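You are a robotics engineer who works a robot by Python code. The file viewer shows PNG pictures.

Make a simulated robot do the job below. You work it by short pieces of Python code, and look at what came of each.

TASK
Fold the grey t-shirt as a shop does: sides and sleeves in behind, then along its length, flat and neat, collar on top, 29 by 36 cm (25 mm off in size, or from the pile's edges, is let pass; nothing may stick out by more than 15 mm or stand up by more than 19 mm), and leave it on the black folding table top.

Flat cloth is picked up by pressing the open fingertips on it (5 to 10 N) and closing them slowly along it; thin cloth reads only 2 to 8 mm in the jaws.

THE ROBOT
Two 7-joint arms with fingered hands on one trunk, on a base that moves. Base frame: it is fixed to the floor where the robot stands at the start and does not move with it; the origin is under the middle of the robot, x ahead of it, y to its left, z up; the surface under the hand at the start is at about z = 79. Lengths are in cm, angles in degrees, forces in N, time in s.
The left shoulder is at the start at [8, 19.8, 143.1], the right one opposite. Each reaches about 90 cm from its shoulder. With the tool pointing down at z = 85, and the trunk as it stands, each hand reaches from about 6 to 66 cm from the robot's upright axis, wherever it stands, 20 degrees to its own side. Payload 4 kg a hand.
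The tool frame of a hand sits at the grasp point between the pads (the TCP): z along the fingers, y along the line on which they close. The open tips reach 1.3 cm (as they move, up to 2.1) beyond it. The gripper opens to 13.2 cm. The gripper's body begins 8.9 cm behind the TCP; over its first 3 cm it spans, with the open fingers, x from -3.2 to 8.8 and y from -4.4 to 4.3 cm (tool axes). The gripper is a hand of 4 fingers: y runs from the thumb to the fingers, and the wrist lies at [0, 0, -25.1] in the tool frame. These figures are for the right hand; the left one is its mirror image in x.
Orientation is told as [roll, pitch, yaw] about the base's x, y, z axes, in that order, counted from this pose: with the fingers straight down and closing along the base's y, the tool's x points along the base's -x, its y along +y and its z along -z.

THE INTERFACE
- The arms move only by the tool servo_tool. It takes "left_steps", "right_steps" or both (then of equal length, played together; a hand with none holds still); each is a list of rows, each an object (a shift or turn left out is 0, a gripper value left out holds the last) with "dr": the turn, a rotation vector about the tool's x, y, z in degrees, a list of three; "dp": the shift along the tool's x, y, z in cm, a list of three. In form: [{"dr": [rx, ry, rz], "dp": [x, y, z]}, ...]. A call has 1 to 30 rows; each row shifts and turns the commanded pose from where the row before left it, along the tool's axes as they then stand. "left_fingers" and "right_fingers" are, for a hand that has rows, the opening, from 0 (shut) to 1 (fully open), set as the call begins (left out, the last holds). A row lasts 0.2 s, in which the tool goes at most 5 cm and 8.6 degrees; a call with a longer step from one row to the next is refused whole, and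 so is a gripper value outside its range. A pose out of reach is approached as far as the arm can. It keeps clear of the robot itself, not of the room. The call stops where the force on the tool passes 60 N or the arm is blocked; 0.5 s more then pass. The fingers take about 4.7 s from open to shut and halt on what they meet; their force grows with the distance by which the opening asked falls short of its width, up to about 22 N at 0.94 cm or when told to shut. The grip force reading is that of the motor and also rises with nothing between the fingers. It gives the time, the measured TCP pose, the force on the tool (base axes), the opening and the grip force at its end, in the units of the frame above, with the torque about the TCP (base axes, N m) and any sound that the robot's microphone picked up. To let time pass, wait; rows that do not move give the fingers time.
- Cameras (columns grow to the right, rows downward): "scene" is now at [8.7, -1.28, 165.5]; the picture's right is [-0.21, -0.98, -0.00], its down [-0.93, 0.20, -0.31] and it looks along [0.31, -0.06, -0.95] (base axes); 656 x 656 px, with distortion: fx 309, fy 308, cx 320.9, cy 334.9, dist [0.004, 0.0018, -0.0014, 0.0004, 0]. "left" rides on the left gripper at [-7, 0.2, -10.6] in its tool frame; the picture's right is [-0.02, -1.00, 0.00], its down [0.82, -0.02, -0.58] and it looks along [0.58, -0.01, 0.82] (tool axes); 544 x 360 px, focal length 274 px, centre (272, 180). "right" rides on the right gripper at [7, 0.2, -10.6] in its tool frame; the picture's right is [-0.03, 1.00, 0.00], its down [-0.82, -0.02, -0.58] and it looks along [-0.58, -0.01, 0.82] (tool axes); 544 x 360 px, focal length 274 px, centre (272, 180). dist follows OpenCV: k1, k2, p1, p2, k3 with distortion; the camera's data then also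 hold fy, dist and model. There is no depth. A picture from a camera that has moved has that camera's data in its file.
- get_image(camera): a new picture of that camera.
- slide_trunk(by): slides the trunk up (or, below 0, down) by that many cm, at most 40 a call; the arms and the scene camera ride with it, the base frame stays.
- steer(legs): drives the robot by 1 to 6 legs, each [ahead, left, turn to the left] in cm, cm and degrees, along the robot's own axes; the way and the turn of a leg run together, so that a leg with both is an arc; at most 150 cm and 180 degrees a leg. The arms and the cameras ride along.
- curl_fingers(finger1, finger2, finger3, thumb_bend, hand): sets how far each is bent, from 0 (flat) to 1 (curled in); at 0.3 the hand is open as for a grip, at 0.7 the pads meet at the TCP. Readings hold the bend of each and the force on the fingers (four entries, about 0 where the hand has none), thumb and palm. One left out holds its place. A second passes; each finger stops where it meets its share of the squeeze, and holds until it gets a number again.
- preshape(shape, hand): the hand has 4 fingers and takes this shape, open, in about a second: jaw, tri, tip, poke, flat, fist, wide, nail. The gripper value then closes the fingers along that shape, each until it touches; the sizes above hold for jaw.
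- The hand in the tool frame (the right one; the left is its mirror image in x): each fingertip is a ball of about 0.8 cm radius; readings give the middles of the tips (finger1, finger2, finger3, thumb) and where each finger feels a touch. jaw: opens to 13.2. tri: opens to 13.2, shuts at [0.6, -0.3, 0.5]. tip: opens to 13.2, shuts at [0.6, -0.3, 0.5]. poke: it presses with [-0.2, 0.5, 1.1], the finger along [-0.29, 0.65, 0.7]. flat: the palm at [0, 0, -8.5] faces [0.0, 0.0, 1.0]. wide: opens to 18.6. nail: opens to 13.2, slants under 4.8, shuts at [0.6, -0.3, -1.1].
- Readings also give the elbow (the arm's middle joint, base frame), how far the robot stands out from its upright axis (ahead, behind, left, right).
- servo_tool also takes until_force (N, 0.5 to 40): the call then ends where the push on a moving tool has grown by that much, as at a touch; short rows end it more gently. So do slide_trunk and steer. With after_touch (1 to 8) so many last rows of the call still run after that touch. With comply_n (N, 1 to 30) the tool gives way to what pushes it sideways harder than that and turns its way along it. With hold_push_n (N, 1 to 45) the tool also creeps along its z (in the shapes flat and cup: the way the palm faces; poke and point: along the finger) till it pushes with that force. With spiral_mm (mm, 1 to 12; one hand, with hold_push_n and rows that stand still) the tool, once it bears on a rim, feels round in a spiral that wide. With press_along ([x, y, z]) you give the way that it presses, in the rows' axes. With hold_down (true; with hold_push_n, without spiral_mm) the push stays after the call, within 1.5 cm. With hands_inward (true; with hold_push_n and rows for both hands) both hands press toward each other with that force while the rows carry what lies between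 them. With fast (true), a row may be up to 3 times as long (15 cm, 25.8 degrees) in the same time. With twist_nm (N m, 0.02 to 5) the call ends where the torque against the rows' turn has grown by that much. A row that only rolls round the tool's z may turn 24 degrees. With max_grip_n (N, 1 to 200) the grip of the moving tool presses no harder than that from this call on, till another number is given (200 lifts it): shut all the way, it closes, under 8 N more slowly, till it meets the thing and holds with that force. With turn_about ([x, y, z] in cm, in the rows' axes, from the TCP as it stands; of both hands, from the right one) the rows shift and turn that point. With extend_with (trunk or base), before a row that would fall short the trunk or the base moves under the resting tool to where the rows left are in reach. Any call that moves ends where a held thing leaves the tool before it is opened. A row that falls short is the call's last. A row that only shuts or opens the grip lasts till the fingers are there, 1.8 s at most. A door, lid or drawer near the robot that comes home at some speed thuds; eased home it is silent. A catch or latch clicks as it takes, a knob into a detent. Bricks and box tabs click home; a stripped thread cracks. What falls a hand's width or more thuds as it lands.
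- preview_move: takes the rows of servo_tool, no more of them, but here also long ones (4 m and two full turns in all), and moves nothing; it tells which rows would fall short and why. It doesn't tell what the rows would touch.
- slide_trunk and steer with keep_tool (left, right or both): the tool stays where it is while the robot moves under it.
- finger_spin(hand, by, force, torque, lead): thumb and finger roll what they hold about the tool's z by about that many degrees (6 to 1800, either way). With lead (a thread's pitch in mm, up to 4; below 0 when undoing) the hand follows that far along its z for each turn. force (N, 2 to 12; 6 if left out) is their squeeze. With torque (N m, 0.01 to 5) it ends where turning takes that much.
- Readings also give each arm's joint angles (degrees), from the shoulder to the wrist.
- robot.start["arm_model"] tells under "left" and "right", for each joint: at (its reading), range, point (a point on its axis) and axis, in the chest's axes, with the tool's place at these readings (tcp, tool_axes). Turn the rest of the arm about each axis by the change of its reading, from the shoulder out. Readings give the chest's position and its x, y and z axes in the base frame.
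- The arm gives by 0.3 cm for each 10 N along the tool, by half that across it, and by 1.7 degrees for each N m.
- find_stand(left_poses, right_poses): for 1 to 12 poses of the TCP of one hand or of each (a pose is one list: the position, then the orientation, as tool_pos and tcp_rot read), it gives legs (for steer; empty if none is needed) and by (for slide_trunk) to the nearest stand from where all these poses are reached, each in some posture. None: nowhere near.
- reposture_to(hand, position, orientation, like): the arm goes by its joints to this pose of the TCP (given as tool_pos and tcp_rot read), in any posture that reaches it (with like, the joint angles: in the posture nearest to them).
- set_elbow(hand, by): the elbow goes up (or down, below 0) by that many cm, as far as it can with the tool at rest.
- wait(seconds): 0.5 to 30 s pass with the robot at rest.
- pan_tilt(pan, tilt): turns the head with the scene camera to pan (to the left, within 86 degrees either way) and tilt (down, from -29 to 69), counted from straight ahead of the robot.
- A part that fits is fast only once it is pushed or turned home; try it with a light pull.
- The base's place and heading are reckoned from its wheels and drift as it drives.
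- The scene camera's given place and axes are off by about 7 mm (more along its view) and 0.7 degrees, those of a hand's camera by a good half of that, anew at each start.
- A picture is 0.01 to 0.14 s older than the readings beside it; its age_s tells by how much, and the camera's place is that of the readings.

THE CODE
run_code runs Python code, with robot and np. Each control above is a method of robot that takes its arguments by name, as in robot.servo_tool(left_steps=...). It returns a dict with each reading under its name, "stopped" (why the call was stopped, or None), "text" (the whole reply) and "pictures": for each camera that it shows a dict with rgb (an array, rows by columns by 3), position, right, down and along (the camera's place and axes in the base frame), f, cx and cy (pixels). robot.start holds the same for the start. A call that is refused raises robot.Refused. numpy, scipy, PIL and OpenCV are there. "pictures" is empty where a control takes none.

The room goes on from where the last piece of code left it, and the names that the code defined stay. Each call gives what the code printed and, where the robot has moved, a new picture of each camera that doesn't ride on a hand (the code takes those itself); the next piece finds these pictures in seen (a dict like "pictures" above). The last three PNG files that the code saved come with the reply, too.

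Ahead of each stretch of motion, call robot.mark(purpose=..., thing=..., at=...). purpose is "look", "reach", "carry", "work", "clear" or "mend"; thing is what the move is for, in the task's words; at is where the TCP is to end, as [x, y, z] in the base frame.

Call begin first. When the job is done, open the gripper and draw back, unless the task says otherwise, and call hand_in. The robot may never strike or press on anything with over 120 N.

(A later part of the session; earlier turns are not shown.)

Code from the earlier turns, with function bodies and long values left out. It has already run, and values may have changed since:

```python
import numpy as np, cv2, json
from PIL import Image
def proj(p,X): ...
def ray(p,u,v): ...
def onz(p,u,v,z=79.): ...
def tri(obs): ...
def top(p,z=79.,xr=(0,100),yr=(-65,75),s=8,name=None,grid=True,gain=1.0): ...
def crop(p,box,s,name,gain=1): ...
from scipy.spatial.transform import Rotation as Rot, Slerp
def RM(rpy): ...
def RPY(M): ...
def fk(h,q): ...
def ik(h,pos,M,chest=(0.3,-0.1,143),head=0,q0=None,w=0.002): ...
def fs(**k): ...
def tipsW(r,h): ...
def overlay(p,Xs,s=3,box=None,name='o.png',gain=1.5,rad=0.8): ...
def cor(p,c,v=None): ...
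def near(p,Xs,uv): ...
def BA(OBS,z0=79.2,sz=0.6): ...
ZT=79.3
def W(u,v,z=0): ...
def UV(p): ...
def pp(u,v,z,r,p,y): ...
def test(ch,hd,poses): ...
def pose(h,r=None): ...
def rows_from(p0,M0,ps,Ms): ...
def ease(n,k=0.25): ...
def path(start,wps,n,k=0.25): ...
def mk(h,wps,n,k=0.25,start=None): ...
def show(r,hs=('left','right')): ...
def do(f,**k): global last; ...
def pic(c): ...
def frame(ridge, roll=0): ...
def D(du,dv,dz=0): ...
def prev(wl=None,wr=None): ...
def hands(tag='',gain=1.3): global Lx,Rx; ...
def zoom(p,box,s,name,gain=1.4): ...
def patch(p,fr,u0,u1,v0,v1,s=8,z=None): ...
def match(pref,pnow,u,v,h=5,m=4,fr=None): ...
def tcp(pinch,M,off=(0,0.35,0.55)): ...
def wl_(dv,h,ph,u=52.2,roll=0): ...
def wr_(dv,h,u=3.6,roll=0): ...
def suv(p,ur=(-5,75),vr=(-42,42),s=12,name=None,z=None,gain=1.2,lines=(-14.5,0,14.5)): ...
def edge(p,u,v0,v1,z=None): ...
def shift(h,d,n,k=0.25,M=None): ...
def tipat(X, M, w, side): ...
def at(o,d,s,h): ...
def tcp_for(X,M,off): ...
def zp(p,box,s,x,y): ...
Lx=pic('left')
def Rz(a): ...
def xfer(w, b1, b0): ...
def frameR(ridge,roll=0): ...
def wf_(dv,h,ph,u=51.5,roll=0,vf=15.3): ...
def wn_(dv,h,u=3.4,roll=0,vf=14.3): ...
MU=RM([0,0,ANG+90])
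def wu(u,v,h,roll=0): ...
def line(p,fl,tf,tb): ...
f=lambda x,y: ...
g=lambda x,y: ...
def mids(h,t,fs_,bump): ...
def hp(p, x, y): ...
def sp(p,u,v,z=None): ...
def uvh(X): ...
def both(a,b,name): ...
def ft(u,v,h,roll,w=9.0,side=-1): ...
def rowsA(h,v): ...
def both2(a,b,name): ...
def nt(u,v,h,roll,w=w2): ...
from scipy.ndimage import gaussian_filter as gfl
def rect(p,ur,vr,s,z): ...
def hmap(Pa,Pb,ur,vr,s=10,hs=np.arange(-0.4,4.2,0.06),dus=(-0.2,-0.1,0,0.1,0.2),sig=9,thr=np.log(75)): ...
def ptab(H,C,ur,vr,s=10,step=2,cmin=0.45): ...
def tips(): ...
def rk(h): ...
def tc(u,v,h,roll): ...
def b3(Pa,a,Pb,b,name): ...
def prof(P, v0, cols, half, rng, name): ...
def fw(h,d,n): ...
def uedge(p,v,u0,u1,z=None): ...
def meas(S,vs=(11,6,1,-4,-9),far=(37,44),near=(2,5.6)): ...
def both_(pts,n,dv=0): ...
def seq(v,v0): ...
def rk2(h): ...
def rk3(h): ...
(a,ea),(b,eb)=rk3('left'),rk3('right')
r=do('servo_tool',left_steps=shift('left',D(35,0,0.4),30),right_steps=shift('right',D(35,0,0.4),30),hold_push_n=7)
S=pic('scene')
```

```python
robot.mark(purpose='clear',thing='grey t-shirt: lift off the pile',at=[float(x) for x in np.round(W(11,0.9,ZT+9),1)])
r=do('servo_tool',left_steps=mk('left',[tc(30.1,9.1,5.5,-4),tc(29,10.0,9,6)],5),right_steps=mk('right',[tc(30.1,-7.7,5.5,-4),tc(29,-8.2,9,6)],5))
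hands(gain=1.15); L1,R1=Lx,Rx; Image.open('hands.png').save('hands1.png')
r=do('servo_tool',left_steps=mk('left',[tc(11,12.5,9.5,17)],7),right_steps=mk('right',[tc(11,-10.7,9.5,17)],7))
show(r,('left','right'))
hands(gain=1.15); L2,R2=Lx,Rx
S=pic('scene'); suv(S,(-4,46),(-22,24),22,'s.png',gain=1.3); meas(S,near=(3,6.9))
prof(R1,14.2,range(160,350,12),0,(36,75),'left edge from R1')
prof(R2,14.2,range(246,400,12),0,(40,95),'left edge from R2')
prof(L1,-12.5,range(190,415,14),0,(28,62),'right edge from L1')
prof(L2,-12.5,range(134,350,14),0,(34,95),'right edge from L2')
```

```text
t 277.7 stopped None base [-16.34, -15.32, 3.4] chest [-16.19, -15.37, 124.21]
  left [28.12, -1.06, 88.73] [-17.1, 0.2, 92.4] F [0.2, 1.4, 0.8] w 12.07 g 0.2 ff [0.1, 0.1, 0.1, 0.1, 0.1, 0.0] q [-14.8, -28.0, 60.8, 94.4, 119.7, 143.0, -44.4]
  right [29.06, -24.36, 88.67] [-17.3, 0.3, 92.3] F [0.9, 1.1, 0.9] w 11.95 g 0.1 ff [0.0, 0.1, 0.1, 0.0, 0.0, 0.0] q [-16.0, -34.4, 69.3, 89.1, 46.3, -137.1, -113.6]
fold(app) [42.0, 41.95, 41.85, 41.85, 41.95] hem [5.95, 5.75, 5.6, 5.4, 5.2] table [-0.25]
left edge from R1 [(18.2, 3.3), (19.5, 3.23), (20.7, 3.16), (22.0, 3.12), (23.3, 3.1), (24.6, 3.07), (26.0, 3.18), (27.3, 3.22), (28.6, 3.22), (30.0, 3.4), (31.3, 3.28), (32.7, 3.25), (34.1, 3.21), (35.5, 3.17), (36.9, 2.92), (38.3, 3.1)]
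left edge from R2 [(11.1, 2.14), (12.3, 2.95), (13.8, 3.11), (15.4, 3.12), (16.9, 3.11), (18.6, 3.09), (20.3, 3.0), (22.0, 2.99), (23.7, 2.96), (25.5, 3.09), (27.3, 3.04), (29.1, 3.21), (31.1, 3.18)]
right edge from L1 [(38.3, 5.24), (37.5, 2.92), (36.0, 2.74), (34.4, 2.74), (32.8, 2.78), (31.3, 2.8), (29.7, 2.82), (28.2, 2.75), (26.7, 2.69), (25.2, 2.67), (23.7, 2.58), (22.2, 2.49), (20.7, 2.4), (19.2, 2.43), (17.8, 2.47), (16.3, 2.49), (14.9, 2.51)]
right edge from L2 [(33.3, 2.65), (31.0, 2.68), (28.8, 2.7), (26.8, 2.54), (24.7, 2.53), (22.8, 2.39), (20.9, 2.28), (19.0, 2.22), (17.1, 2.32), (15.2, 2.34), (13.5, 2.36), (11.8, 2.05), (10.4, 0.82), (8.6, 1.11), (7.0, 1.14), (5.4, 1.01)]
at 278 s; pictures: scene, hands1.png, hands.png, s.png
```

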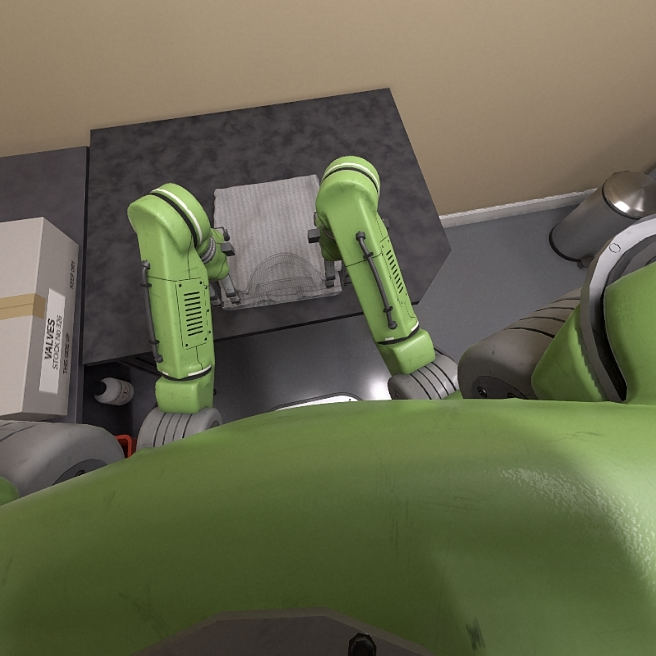

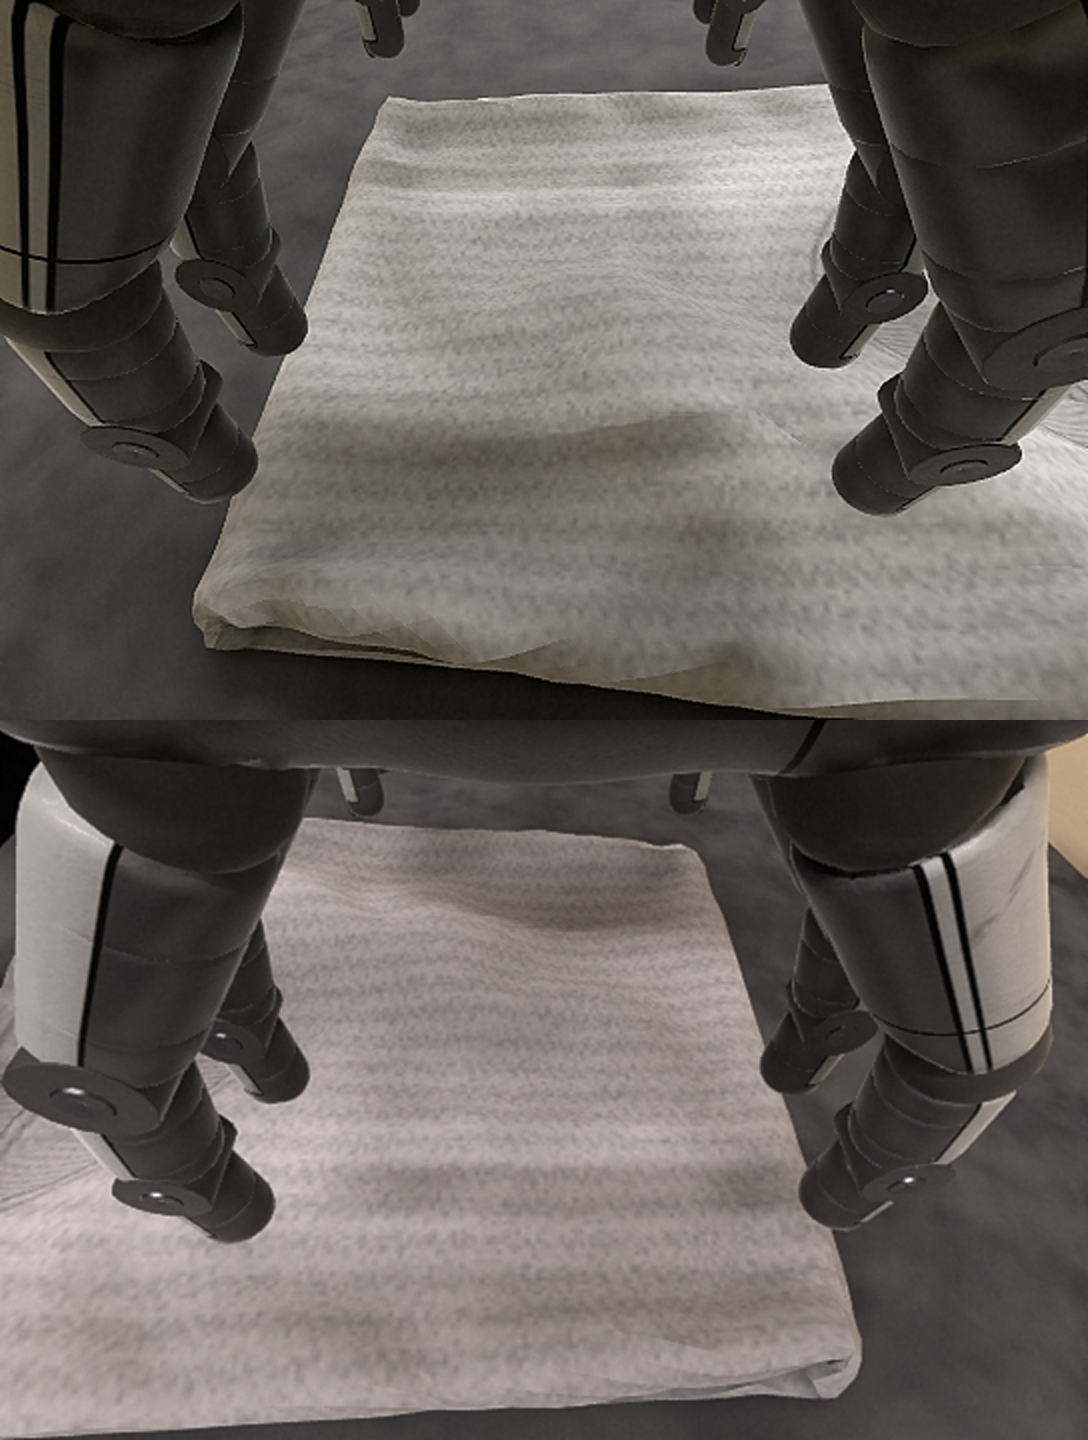

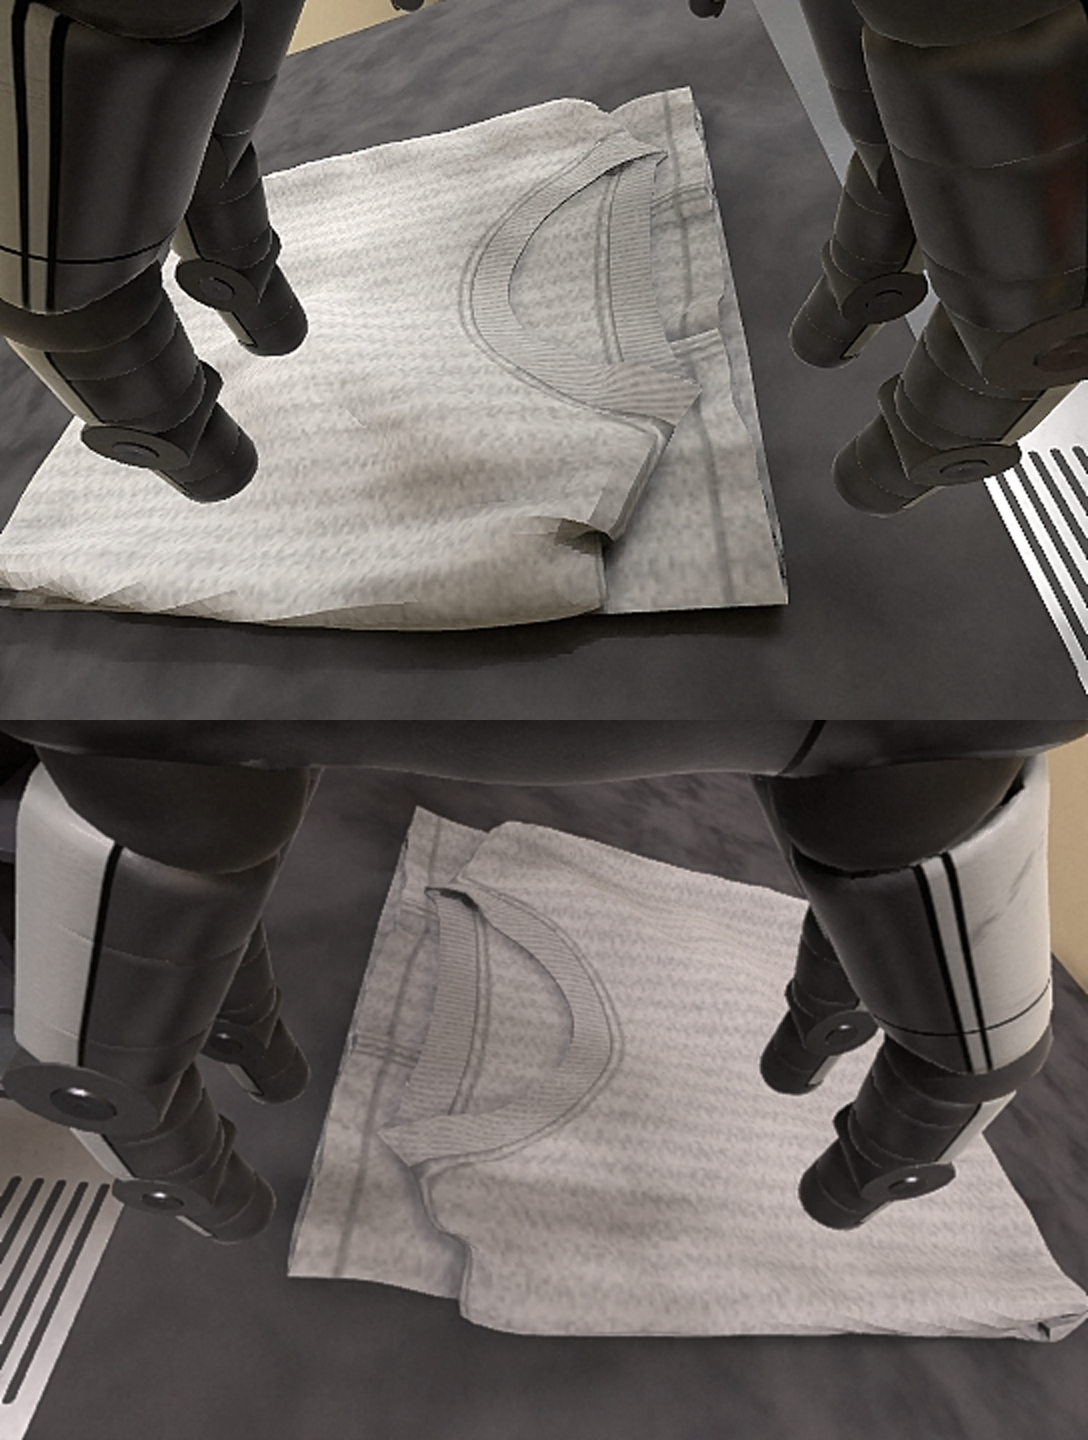

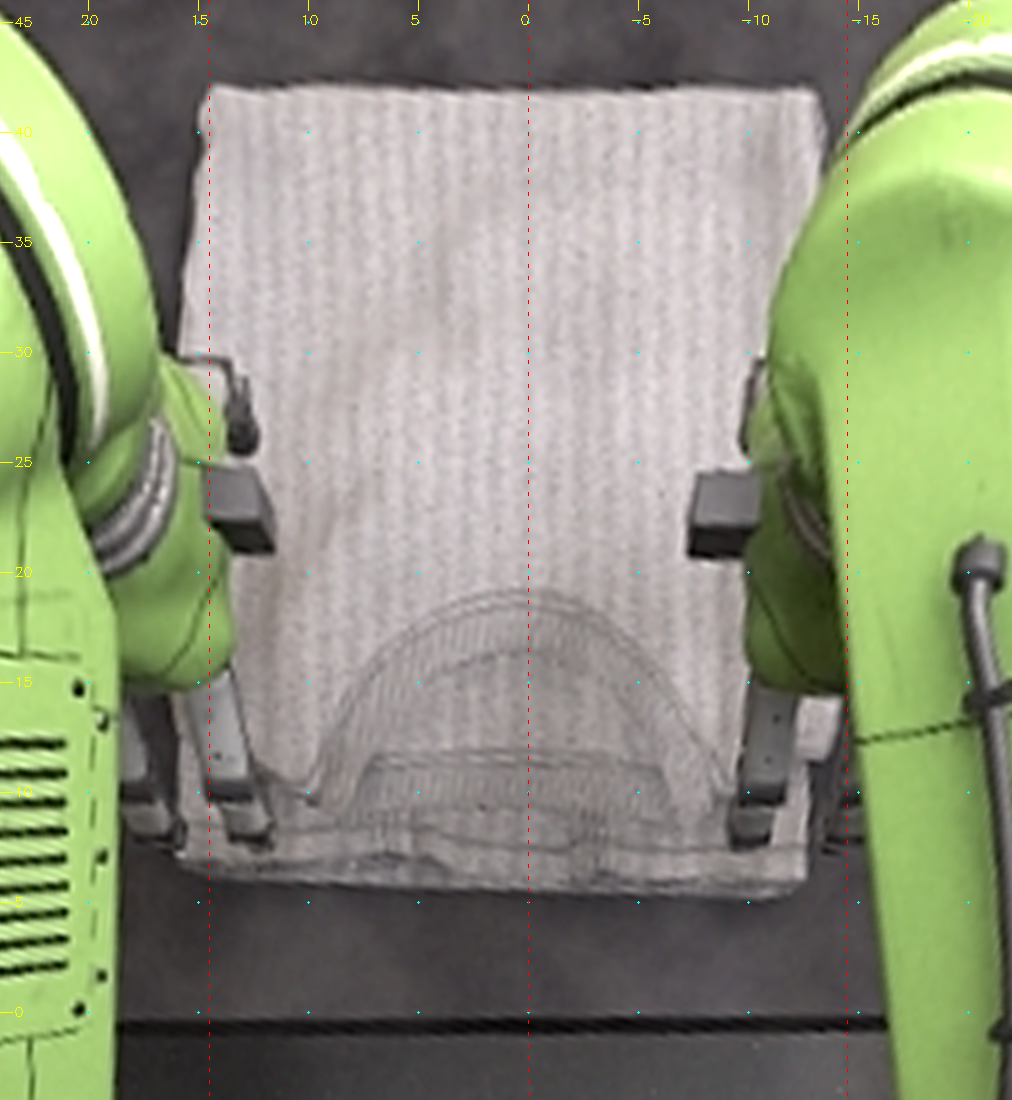

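```python
b3(L2,(699,382),R2,(426,887),'left collar tip')
b3(L2,(667,153),R2,(377,1129),'right collar tip')
b3(L2,(670,429),R2,(458,873),'left collar/shoulder seam')
b3(L2,(622,131),R2,(412,1166),'right collar/shoulder seam')
b3(L2,(590,530),R2,(497,826),'left shoulder hump')
b3(L2,(787,603),R2,(416,807),'left hem corner')
b3(L2,(690,87),R2,(288,1275),'right hem corner')
b3(L2,(509,295),R2,(574,1030),'front neck')
b3(L1,(193,605),R1,(696,850),'left fold corner')
b3(L1,(386,98),R1,(861,1348),'right fold corner')
print('hem L',[UV(onz(*hp(L2,x,y),79.3)) for x,y in ((705,135),(722,230),(750,370),(772,500))])
print('hem R',[UV(onz(*hp(R2,x,y),79.3)) for x,y in ((388,890),(360,1000),(325,1130),(298,1220))])
print('Ledge',[UV(onz(*hp(L1,x,y),z)) for x,y,z in ((207,648,79.3),(400,661,79.3),(600,684,80.3),(800,713,80.3))],[UV(onz(*hp(L2,x,y),z)) for x,y,z in ((100,609,80.3),(250,623,80.3),(420,631,80.3),(560,621,80.3),(604,609,80.1),(700,609,79.6),(787,603,79.8))])
print('Redge',[UV(onz(*hp(R1,x,y),z)) for x,y,z in ((835,1398,79.3),(600,1405,79.6),(350,1418,80),(100,1432,80))],[UV(onz(*hp(R2,x,y),z)) for x,y,z in ((900,1336,80),(700,1335,80),(510,1333,80),(465,1318,80),(400,1284,79.6),(290,1275,79.8))])
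print('fold',[uvh(onz(*hp(L1,x,y),80.6)) for x,y in ((235,500),(275,390),(320,270),(360,160))],[uvh(onz(*hp(R1,x,y),80.6)) for x,y in ((835,1240),(790,1100),(745,1000),(720,920))])
for Pa,Pb,vr in ((L1,L2,(1,18)),(R1,R2,(-16,1))):
    ur=(8,40); H,C,du=hmap(Pa,Pb,ur,vr,hs=np.arange(0.0,4.2,0.05),sig=7,dus=(0,),thr=np.log(55)); ptab(H,C,ur,vr,step=1,cmin=0.6)
zoom(L2,(150,180,410,330),4,'zl.png',1.3); zoom(R2,(130,180,330,320),5,'zr.png',1.3)
```

```text
left collar tip [7.68 7.91 1.46] [array([ 0.9, -0.1]), array([0.6, 0.2])]
right collar tip [ 7.29 -6.79  0.97] [array([ 0.4, -0.1]), array([0.6, 0.1])]
left collar/shoulder seam [9.1  9.72 1.53] [array([ 3.4, -0.2]), array([2.1, 0.5])]
right collar/shoulder seam [ 9.07 -8.55  1.74] [array([-3. ,  0.6]), array([-4.6, -0.3])]
left shoulder hump [11.4  13.52  2.75] [array([-3.,  0.]), array([-1.6, -0.1])]
left hem corner [ 6.35 15.53  1.38] [array([ 1.7, -0.1]), array([0.7, 0.3])]
right hem corner [  5.37 -12.37   1.01] [array([ 0.5, -0.2]), array([0.9, 0.1])]
front neck [15.97  0.66  0.36] [array([0.9, 0.1]), array([ 0.9, -0.1])]
left fold corner [39.11 13.59  3.13] [array([-0.2, -0. ]), array([-0.1,  0. ])]
right fold corner [ 38.71 -12.34   3.18] [array([0.4, 0.2]), array([ 0.8, -0.1])]
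hem L [array([ 5.06, -8.68]), array([ 5.38, -1.06]), array([5.62, 6.89]), array([ 5.9, 12.1])]
hem R [array([5.78, 8.58]), array([5.62, 0.24]), array([ 5.43, -6.68]), array([  5.24, -10.29])]
Ledge [array([40.19, 14.32]), array([33.86, 14.55]), array([27.78, 15.09]), array([22.53, 15.63])] [array([32.57, 14.78]), array([24.81, 15.52]), array([17.78, 15.95]), array([12.96, 15.78]), array([11.59, 15.44]), array([ 8.69, 15.44]), array([ 6.19, 15.4 ])]
Redge [array([ 39.22, -13.29]), array([ 31.45, -13.33]), array([ 24.08, -13.52]), array([ 17.4 , -13.69])] [array([ 29.39, -13.46]), array([ 19.86, -13.68]), array([ 12.63, -13.82]), array([ 11.09, -13.41]), array([  8.9 , -12.33]), array([  5.45, -12.28])]
fold [array([40.14,  9.94,  1.3 ]), array([40.13,  5.49,  1.3 ]), array([40.05, -0.96,  1.3 ]), array([40.03, -9.21,  1.3 ])] [array([40.26, -8.54,  1.3 ]), array([40.46, -2.49,  1.3 ]), array([39.99,  3.35,  1.3 ]), array([40.15,  9.47,  1.3 ])]
   u\v   17   16   15   14   13   12   11   10    9    8    7    6    5    4    3    2
 39.0     .    .    .    .    .    .  2.0    .    .    .    .    .    .    .    .    .
 38.0     .    .    .    .    .    .    .  2.4  2.4    .    .    .    .    .    .    .
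 37.0     .    .    .    .    .    .    .    .    .    .    .    .    .    .    .    .
 36.0     .    .    .    .  2.6    .  1.9    .    .    .    .    .    .    .    .    .
 35.0     .    .    .    .  2.1    .  1.9    .    .    .    .    .    .    .    .    .
 34.0     .    .    .  3.3  2.1  1.9    .    .    .    .    .    .    .    .    .    .
 33.0     .    .    .  3.3  2.7  1.8  1.6    .    .    .    .    .    .    .    .    .
 32.0     .    .    .  3.2  3.1    .  1.6    .    .    .    .    .    .    .    .    .
 31.0     .    .    .  3.2  3.1    .    .    .    .    .    .    .    .    .    .    .
 30.0     .    .    .  2.9    .    .    .    .    .    .    .    .    .    .    .    .
 29.0     .    .    .  2.9    .    .    .    .    .    .    .    .    .    .    .    .
 28.0     .    .    .  2.8    .    .    .    .    .    .    .    .    .    .    .    .
 27.0     .    .  2.7  2.7    .    .    .    .    .    .    .    .    .    .    .    .
 26.0     .    .  2.7  2.7    .  1.8    .    .    .    .    .    .    .    .    .    .
 25.0     .    .    .    .    .  1.7    .    .    .    .    .  3.1    .    .    .    .
 24.0     .    .    .    .    .  1.7    .    .    .    .    .  3.1    .    .    .    .
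 23.0     .    .  2.5    .    .  1.7  1.7    .    .    .    .    .    .    .    .    .
 22.0     .    .  1.7  1.7  1.7  1.6  1.7  1.9    .  2.5    .  2.8    .    .    .    .
 21.0     .    .  1.8  1.8  1.7  1.7  1.7  1.9    .    .  2.4    .    .    .    .    .
 20.0     .    .  1.8  1.8  1.8  1.7    .    .    .    .    .    .    .    .    .    .
 19.0     .    .  1.9  1.9  1.8    .    .    .    .    .    .    .    .    .    .    .
 18.0     .    .    .    .  1.9    .    .    .    .    .    .    .    .    .    .    .
 17.0     .    .  1.1    .    .    .    .    .    .    .    .    .    .    .    .    .
 16.0     .    .    .    .    .    .    .    .    .    .    .    .    .    .    .    .
 15.0     .    .    .    .    .    .    .    .    .    .    .    .    .    .    .    .
 14.0     .    .    .    .    .    .    .    .    .    .    .    .    .    .    .    .
 13.0     .    .    .    .    .    .    .    .    .    .    .    .    .    .    .    .
 12.0     .    .    .    .    .    .    .    .    .    .    .    .    .    .    .    .
 11.0     .    .    .    .    .    .    .    .    .    .    .    .    .    .    .    .
 10.0     .    .    .    .    .    .    .    .    .    .    .    .    .    .    .    .
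  9.0     .    .    .    .    .    .    .    .    .    .    .    .    .    .    .    .
   u\v    0   -1   -2   -3   -4   -5   -6   -7   -8   -9  -10  -11  -12  -13  -14  -15
 39.0     .    .    .    .  1.9  2.1  2.1    .    .  2.0  2.0  2.2  2.0    .    .    .
 38.0     .    .    .    .    .    .  2.1    .    .  2.0  2.1  2.1  2.1  2.1    .    .
 37.0     .    .    .    .    .    .    .    .    .  1.4  1.4  1.5  2.6  2.6    .    .
 36.0     .    .    .    .    .    .    .    .  1.7  1.5  1.4  2.1  2.6  2.6    .    .
 35.0     .    .    .    .    .    .    .    .    .  1.6  1.6  1.6  2.6  4.0    .    .
 34.0     .    .    .    .    .    .    .    .    .  1.5  1.6    .  0.2  4.2    .    .
 33.0     .    .    .    .    .    .    .    .    .  1.4  1.5    .  0.2  4.2    .    .
 32.0     .    .    .    .    .    .    .    .  1.4  1.4  1.5  0.9  2.5  3.1    .    .
 31.0     .    .    .    .    .    .    .    .    .    .  1.4  1.2  2.5  2.5    .    .
 30.0     .    .    .    .    .    .    .    .    .    .  1.4  1.2  2.5  2.0    .    .
 29.0     .    .    .    .    .    .    .    .    .    .    .  1.6  2.4  3.2    .    .
 28.0     .    .    .    .    .    .    .    .    .    .    .  1.7  2.3  3.2    .    .
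 27.0     .    .    .    .    .    .    .    .    .    .    .    .  2.1  2.2    .    .
 26.0     .    .    .    .  1.6    .    .    .    .    .    .  1.6  1.6  2.2    .    .
 25.0     .    .    .    .  1.6  1.6    .    .  1.4  1.4  1.4  1.5  2.2  2.2    .    .
 24.0     .  1.2  1.2    .  1.4  1.5  1.4    .  1.4  1.4  1.4    .  2.2  2.2    .    .
 23.0     .  0.2  1.2    .  1.4  1.5  1.4  1.4  1.4  1.4  1.4    .  2.2  2.2    .    .
 22.0     .    .    .    .  1.4  1.4  1.4  1.4  1.5  1.4  1.4  1.4  2.1  2.1    .    .
 21.0     .    .    .    .  1.4  1.4  0.3    .    .    .    .  1.9  1.9  1.9    .    .
 20.0     .    .    .    .    .    .    .    .    .    .    .  1.8  1.8  0.2    .    .
 19.0     .    .    .    .    .    .    .    .    .    .    .  1.7  1.7  0.2    .    .
 18.0     .    .    .    .    .    .    .    .    .    .    .    .    .  0.2    .    .
 17.0     .    .    .    .    .    .    .    .    .    .    .    .    .  0.2    .    .
 16.0     .    .    .    .    .    .    .    .    .    .    .    .    .  0.2    .    .
 15.0     .    .    .    .    .    .    .    .    .    .    .    .    .  0.2    .    .
 14.0     .    .    .    .    .    .    .  1.7    .    .    .    .    .    .    .    .
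 13.0     .    .    .    .    .    .    .    .    .    .    .    .    .    .    .    .
 12.0     .    .    .    .    .    .    .    .    .    .    .    .    .    .    .    .
 11.0     .    .    .    .    .    .    .    .    .    .    .    .    .    .    .    .
 10.0     .    .    .    .    .    .    .    .    .    .    .    .    .    .    .    .
  9.0     .    .    .    .    .    .    .    .    .    .    .    .    .    .    .    .
at 278 s; pictures: zl.png, zr.png
```

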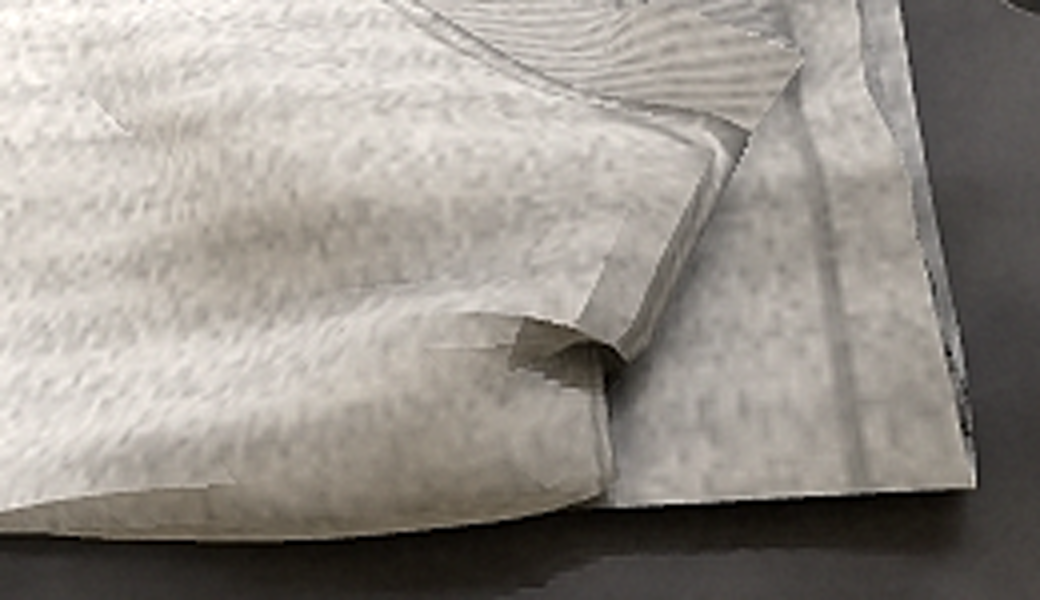

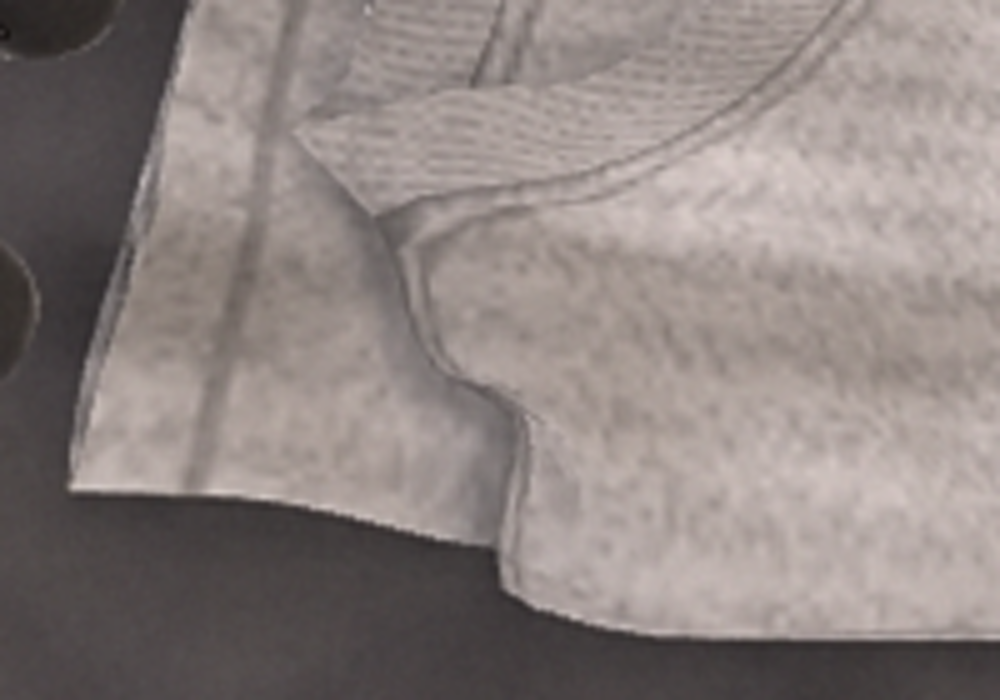

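```python
wl=[tc(3,16,14,30),tc(-3,20,19,42)]; wr=[tc(3,-14.5,14,30),tc(-3,-19,19,42)]
prev(wl,wr)
robot.mark(purpose='clear',thing='grey t-shirt: hands away from the folded pile',at=[float(x) for x in np.round(W(-3,20,ZT+19),1)])
r=do('servo_tool',left_steps=mk('left',wl,9),right_steps=mk('right',wr,9),left_fingers=1,right_fingers=1)
show(r,('left','right'))
S=pic('scene'); suv(S,(-4,46),(-22,24),22,'s.png',gain=1.3); meas(S,near=(3,6.9))
print([(u,edge(S,u,13.5,17.5,z=80.3),edge(S,u,-15.5,-11.5,z=80.3)) for u in (8,13,18,23,28,33,38)])
hands(gain=1.15)
```

```text
left hand would fall short: row 2 (row 2: joint 2, 4 at its end (1 is at the shoulder); short by 2.1 cm and 3.0 degrees; the last pose is in reach with the trunk moved by 10.0 cm; with extend_with the robot looks for a place from which the rows are in reach)
right hand would fall short: row 2 (row 2: joint 2, 4 at its end (1 is at the shoulder); short by 2.6 cm and 3.0 degrees; the last pose is in reach with the trunk moved by 15.0 cm; with extend_with the robot looks for a place from which the rows are in reach)
left fingertips at the last pose, as now bent (base frame): [[8.9, 7.5, 93.3], [9.1, 3.9, 93.3], [19.2, 4.3, 102.4], [19.1, 8.0, 102.4]]
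right fingertips at the last pose, as now bent (base frame): [[10.8, -35.2, 93.4], [10.7, -31.6, 93.4], [20.8, -31.2, 102.5], [20.9, -34.8, 102.5]]
t 280.3 stopped None base [-16.34, -15.32, 3.4] chest [-16.39, -15.37, 124.81]
  left [15.13, 4.81, 96.91] [-38.7, 0.0, 92.5] F [-1.0, 0.5, 0.5] w 13.21 g 0.2 ff [0.0, 0.1, 0.0, 0.1, 0.1, 0.0] q [-7.9, -65.0, 45.9, 146.8, 140.9, 108.4, -29.2]
  right [17.0, -31.75, 96.81] [-38.3, -0.2, 92.7] F [1.7, 0.2, -0.1] w 13.0 g 0.2 ff [0.0, 0.1, 0.0, 0.0, 0.0, 0.1] q [-9.9, -64.4, 45.2, 147.4, 29.2, -110.0, -136.0]
fold(app) [41.95, 42.0, 41.75, 41.85, 41.95] hem [5.95, 5.75, 5.55, 5.35, 5.25] table [-0.25]
[(8, 15.7, -12.5), (13, 15.85, -13.95), (18, 16.15, -13.85), (23, 16.0, -13.75), (28, 15.7, -13.6), (33, 15.3, -13.4), (38, 14.55, -13.15)]
at 280 s; pictures: scene, s.png, hands.png
```

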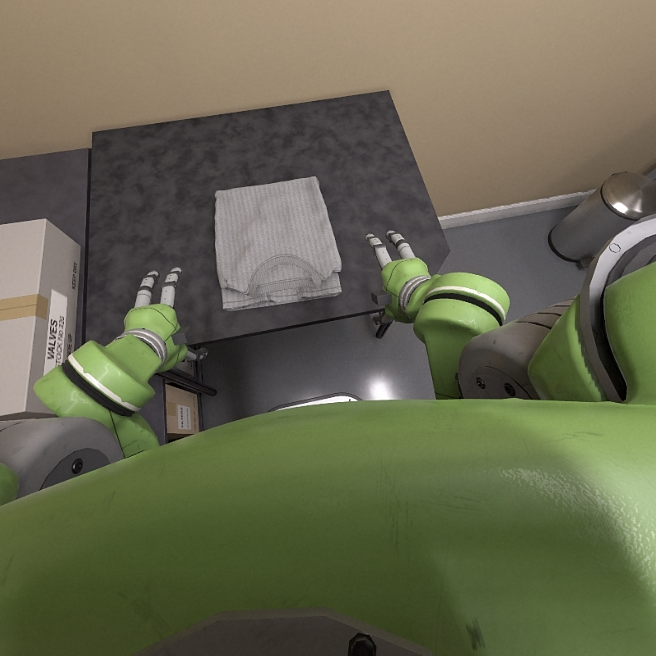

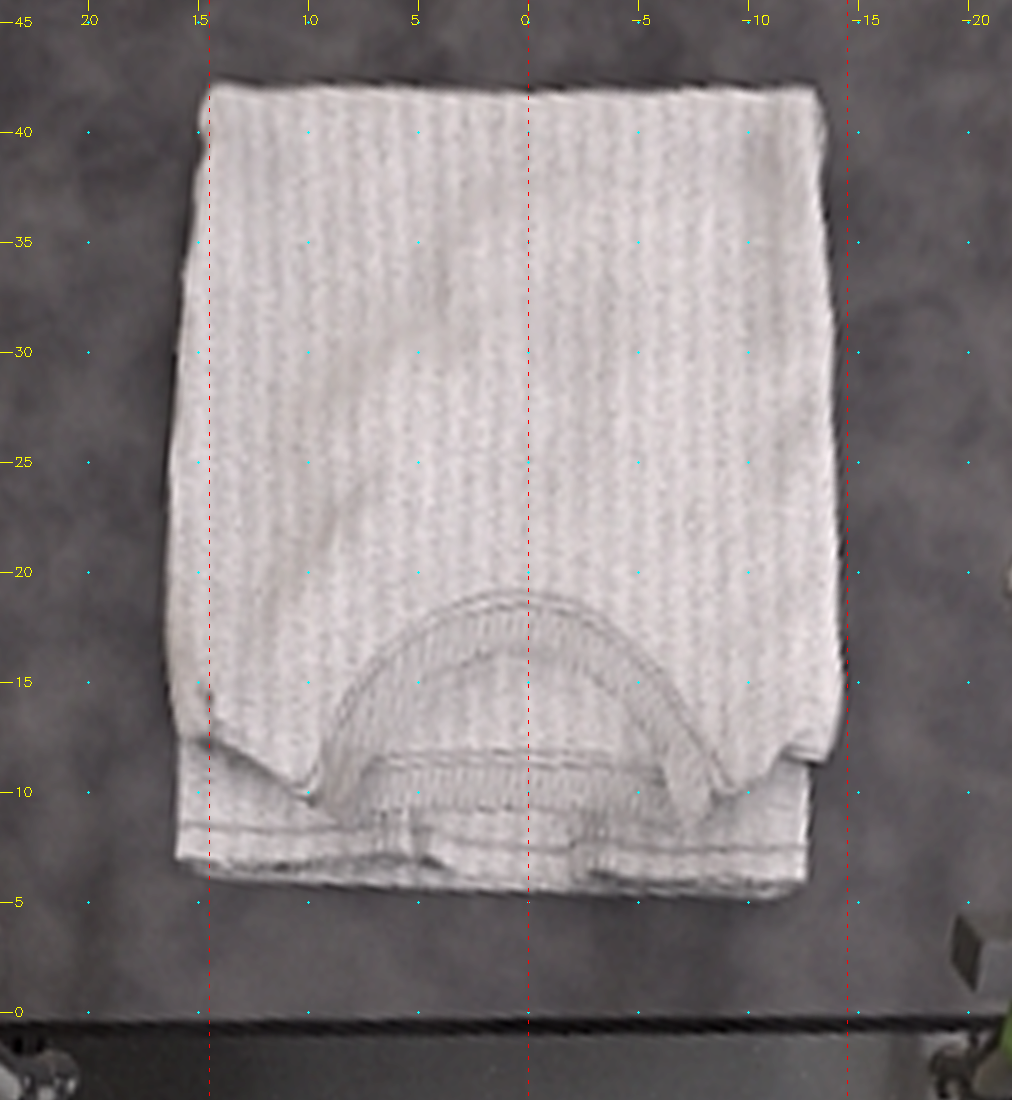

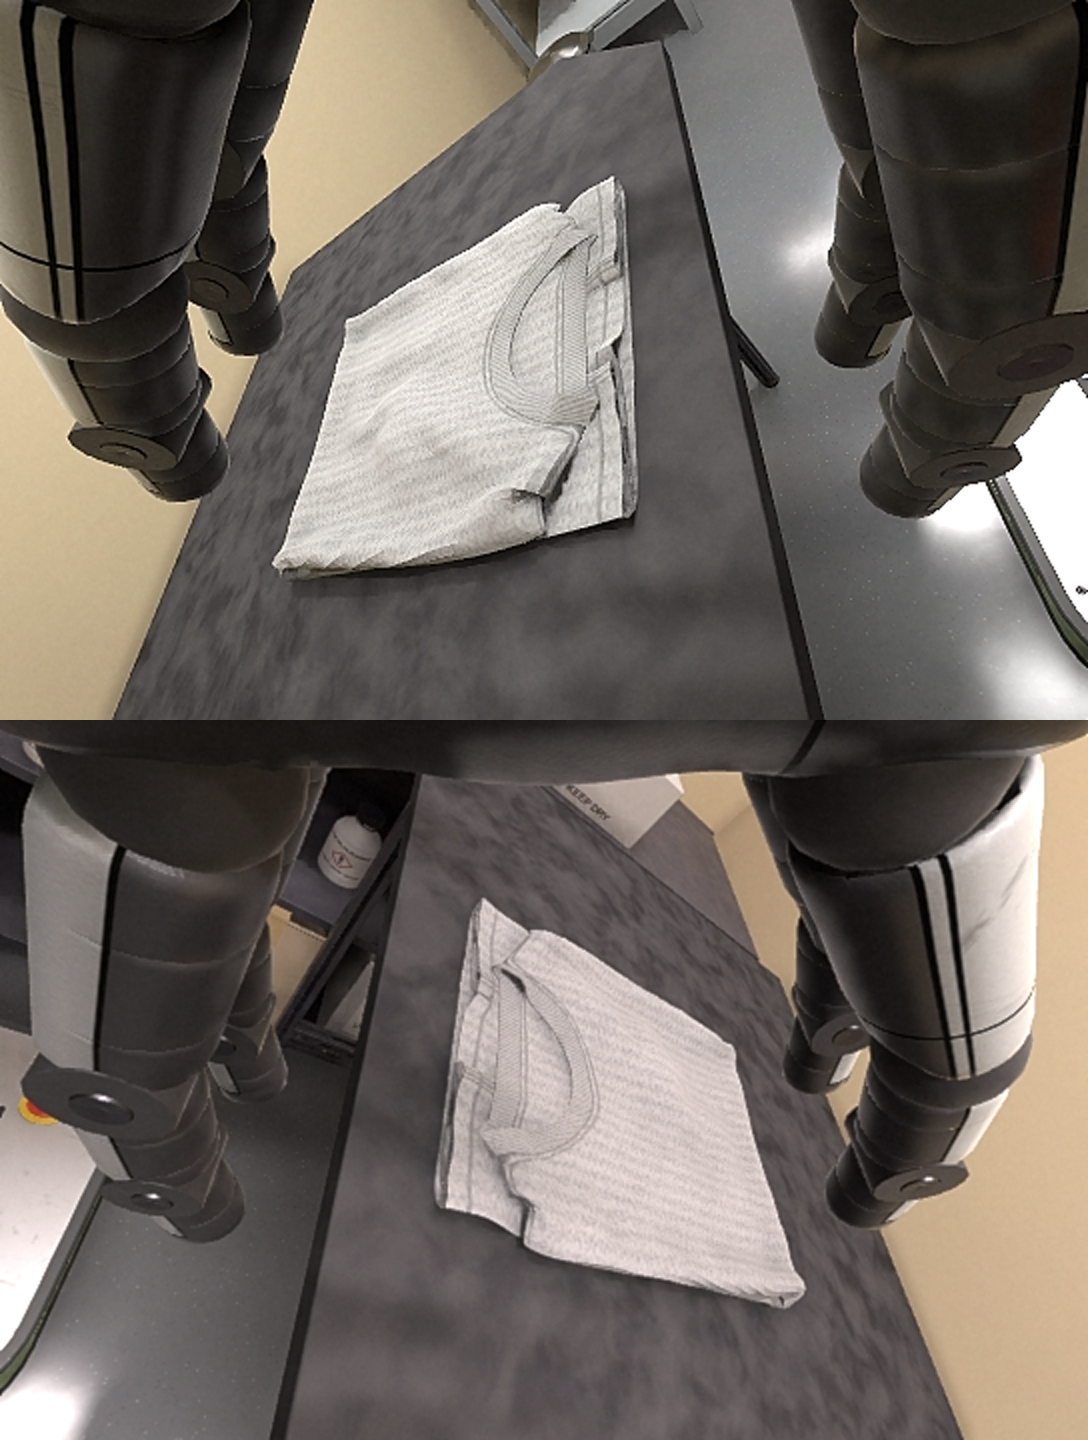

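```python
views=[L1,R1,L2,R2,Lx,Rx]
ur,vr,s=(6,41),(-15,17),10; hs=np.arange(0.0,4.3,0.06); sc=[]
for h in hs:
    F=[];Ms=[]
    for P in views:
        a=rect(P,ur,vr,s,ZT+h); m=gfl((a>np.log(75))*1.,2)>0.98
        F.append(np.clip(gfl(a,1.0)-gfl(a,4),-.04,.04)*m); Ms.append(m)
    tot=0;cnt=0
    for i in range(6):
        for j in range(i):
            m=Ms[i]&Ms[j]; wgt=gfl(m*1.,7)
            n=gfl(F[i]*F[j],7)/np.sqrt(gfl(F[i]**2*m,7)*gfl(F[j]**2*m,7)+1e-12)
            tot=tot+n*wgt; cnt=cnt+wgt
    sc.append(tot/(cnt+1.0))
sc=gfl(np.array(sc),(1,0,0)); H=hs[sc.argmax(0)]; C=sc.max(0)
ptab(H,C,ur,vr,step=2,cmin=0.22)
g=(C>0.25); print('median',np.median(H[g])+0.2,'p95',np.percentile(H[g],95)+0.2,'p99',np.percentile(H[g],99)+0.2,g.mean())
im=cv2.applyColorMap(np.clip((H+0.2)/4*255,0,255).astype(np.uint8),cv2.COLORMAP_JET)[...,::-1]*(C>0.2)[...,None]
Image.fromarray(cv2.resize(im.astype(np.uint8),None,fx=2.5,fy=2.5,interpolation=cv2.INTER_NEAREST)).save('h.png')
```

```text
u\v   16   14   12   10    8    6    4    2    0   -2   -4   -6   -8  -10  -12  -14
 40.0     .    .  2.1  1.9  1.9  1.8  1.8  1.8  1.8  1.9  1.9  1.9  1.9  2.0  2.5    .
 38.0     .  3.2  4.3  2.5  2.4  0.5  1.9  4.5  2.0  2.1  2.2  2.2  2.7  2.5  2.9    .
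 36.0   1.8  2.4  2.0  1.2    .  1.1  0.9  1.5  1.0  1.7  1.9  1.9  1.7  2.2  2.7    .
 34.0   1.9  3.3  2.0  0.9  0.2  0.9  1.6  1.2  0.3    .  1.7  2.4  1.6  1.7  2.4    .
 32.0   2.0  3.1  1.9  0.9    .  0.9    .  0.7    .  2.8    .    .  1.5    .  2.4    .
 30.0   1.9  3.0  1.8  1.5    .  4.2    .  2.3    .  0.6  1.6  0.9  1.5  1.5  2.4    .
 28.0   1.9  2.9  1.1  1.6    .    .    .  2.0    .    .  1.6  1.6  1.5  1.5  2.2  2.1
 26.0   2.1  2.6  1.8    .  0.9  2.4  1.6    .    .  1.3  1.6  1.5  1.5  1.5  2.1  2.1
 24.0   2.2  2.7  1.7    .  2.8  3.0  2.9    .  1.3  1.3  1.5  1.5  1.5  1.5  1.9  1.8
 22.0   2.2  1.8  1.6  0.7  1.5  2.8  2.7  2.8  1.2  1.3  1.5  1.5  1.5  1.5  1.9  1.6
 20.0   2.3  1.9  1.7  1.5  2.2  2.1  1.9  1.2  1.2  1.3  1.5  1.5  1.6  1.7  2.3  1.6
 18.0   2.4  2.4    .  2.3  3.0    .    .  1.0  0.8  1.3  1.5  1.5  1.5  1.6  1.6  1.6
 16.0   2.2  2.9    .  2.7  2.6  1.9  1.3  1.0  0.6  1.0  1.3  1.5  1.6  1.7  2.3  1.6
 14.0   2.1  3.0  3.0  2.4  2.1  1.8  1.2  0.5  0.5  0.7  0.8  1.4  1.6  1.7  2.4  1.7
 12.0   1.9  2.2  2.4  1.6  1.6    .  0.6  0.5  0.5  0.7  0.9  1.3  1.5  1.8  2.1  1.4
 10.0   4.1  1.8  1.9  1.6  1.6  1.6  0.6  0.5  0.5  0.6  0.9  0.7  1.6  1.9  0.7    .
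  8.0   1.2  1.1  0.8  0.9  0.8    .  0.6  0.4  0.3  0.9  0.9  0.7  1.2  0.7  1.1  3.3
median 1.64 p95 2.96 p99 3.98 0.7745625
at 280 s; pictures: h.png
```

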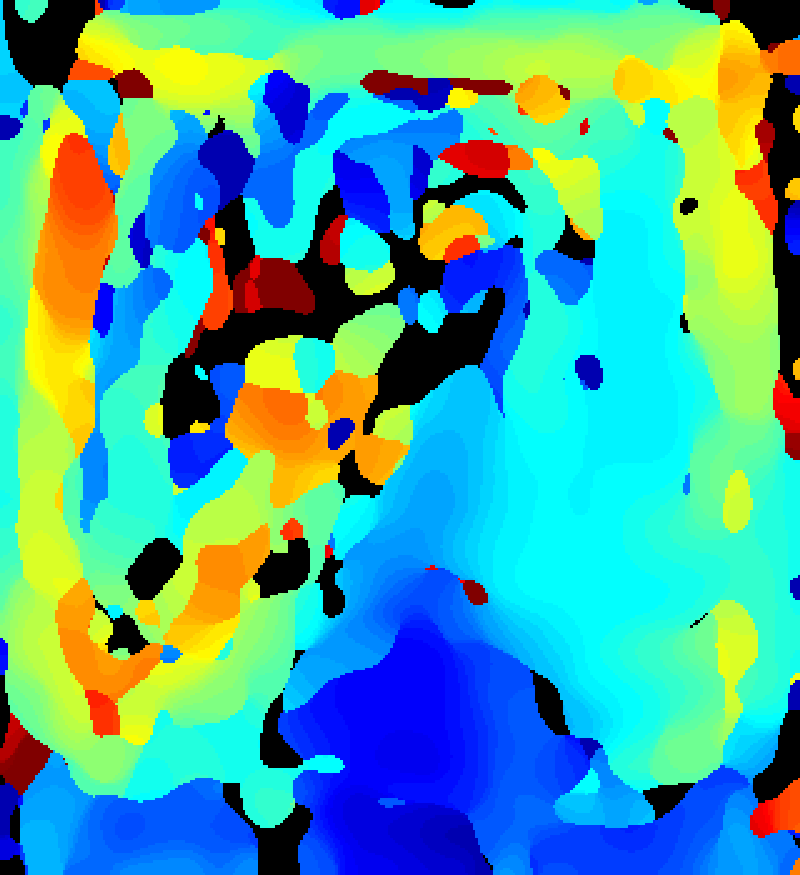

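Request:
hand_in()

```text
Handed in.
```

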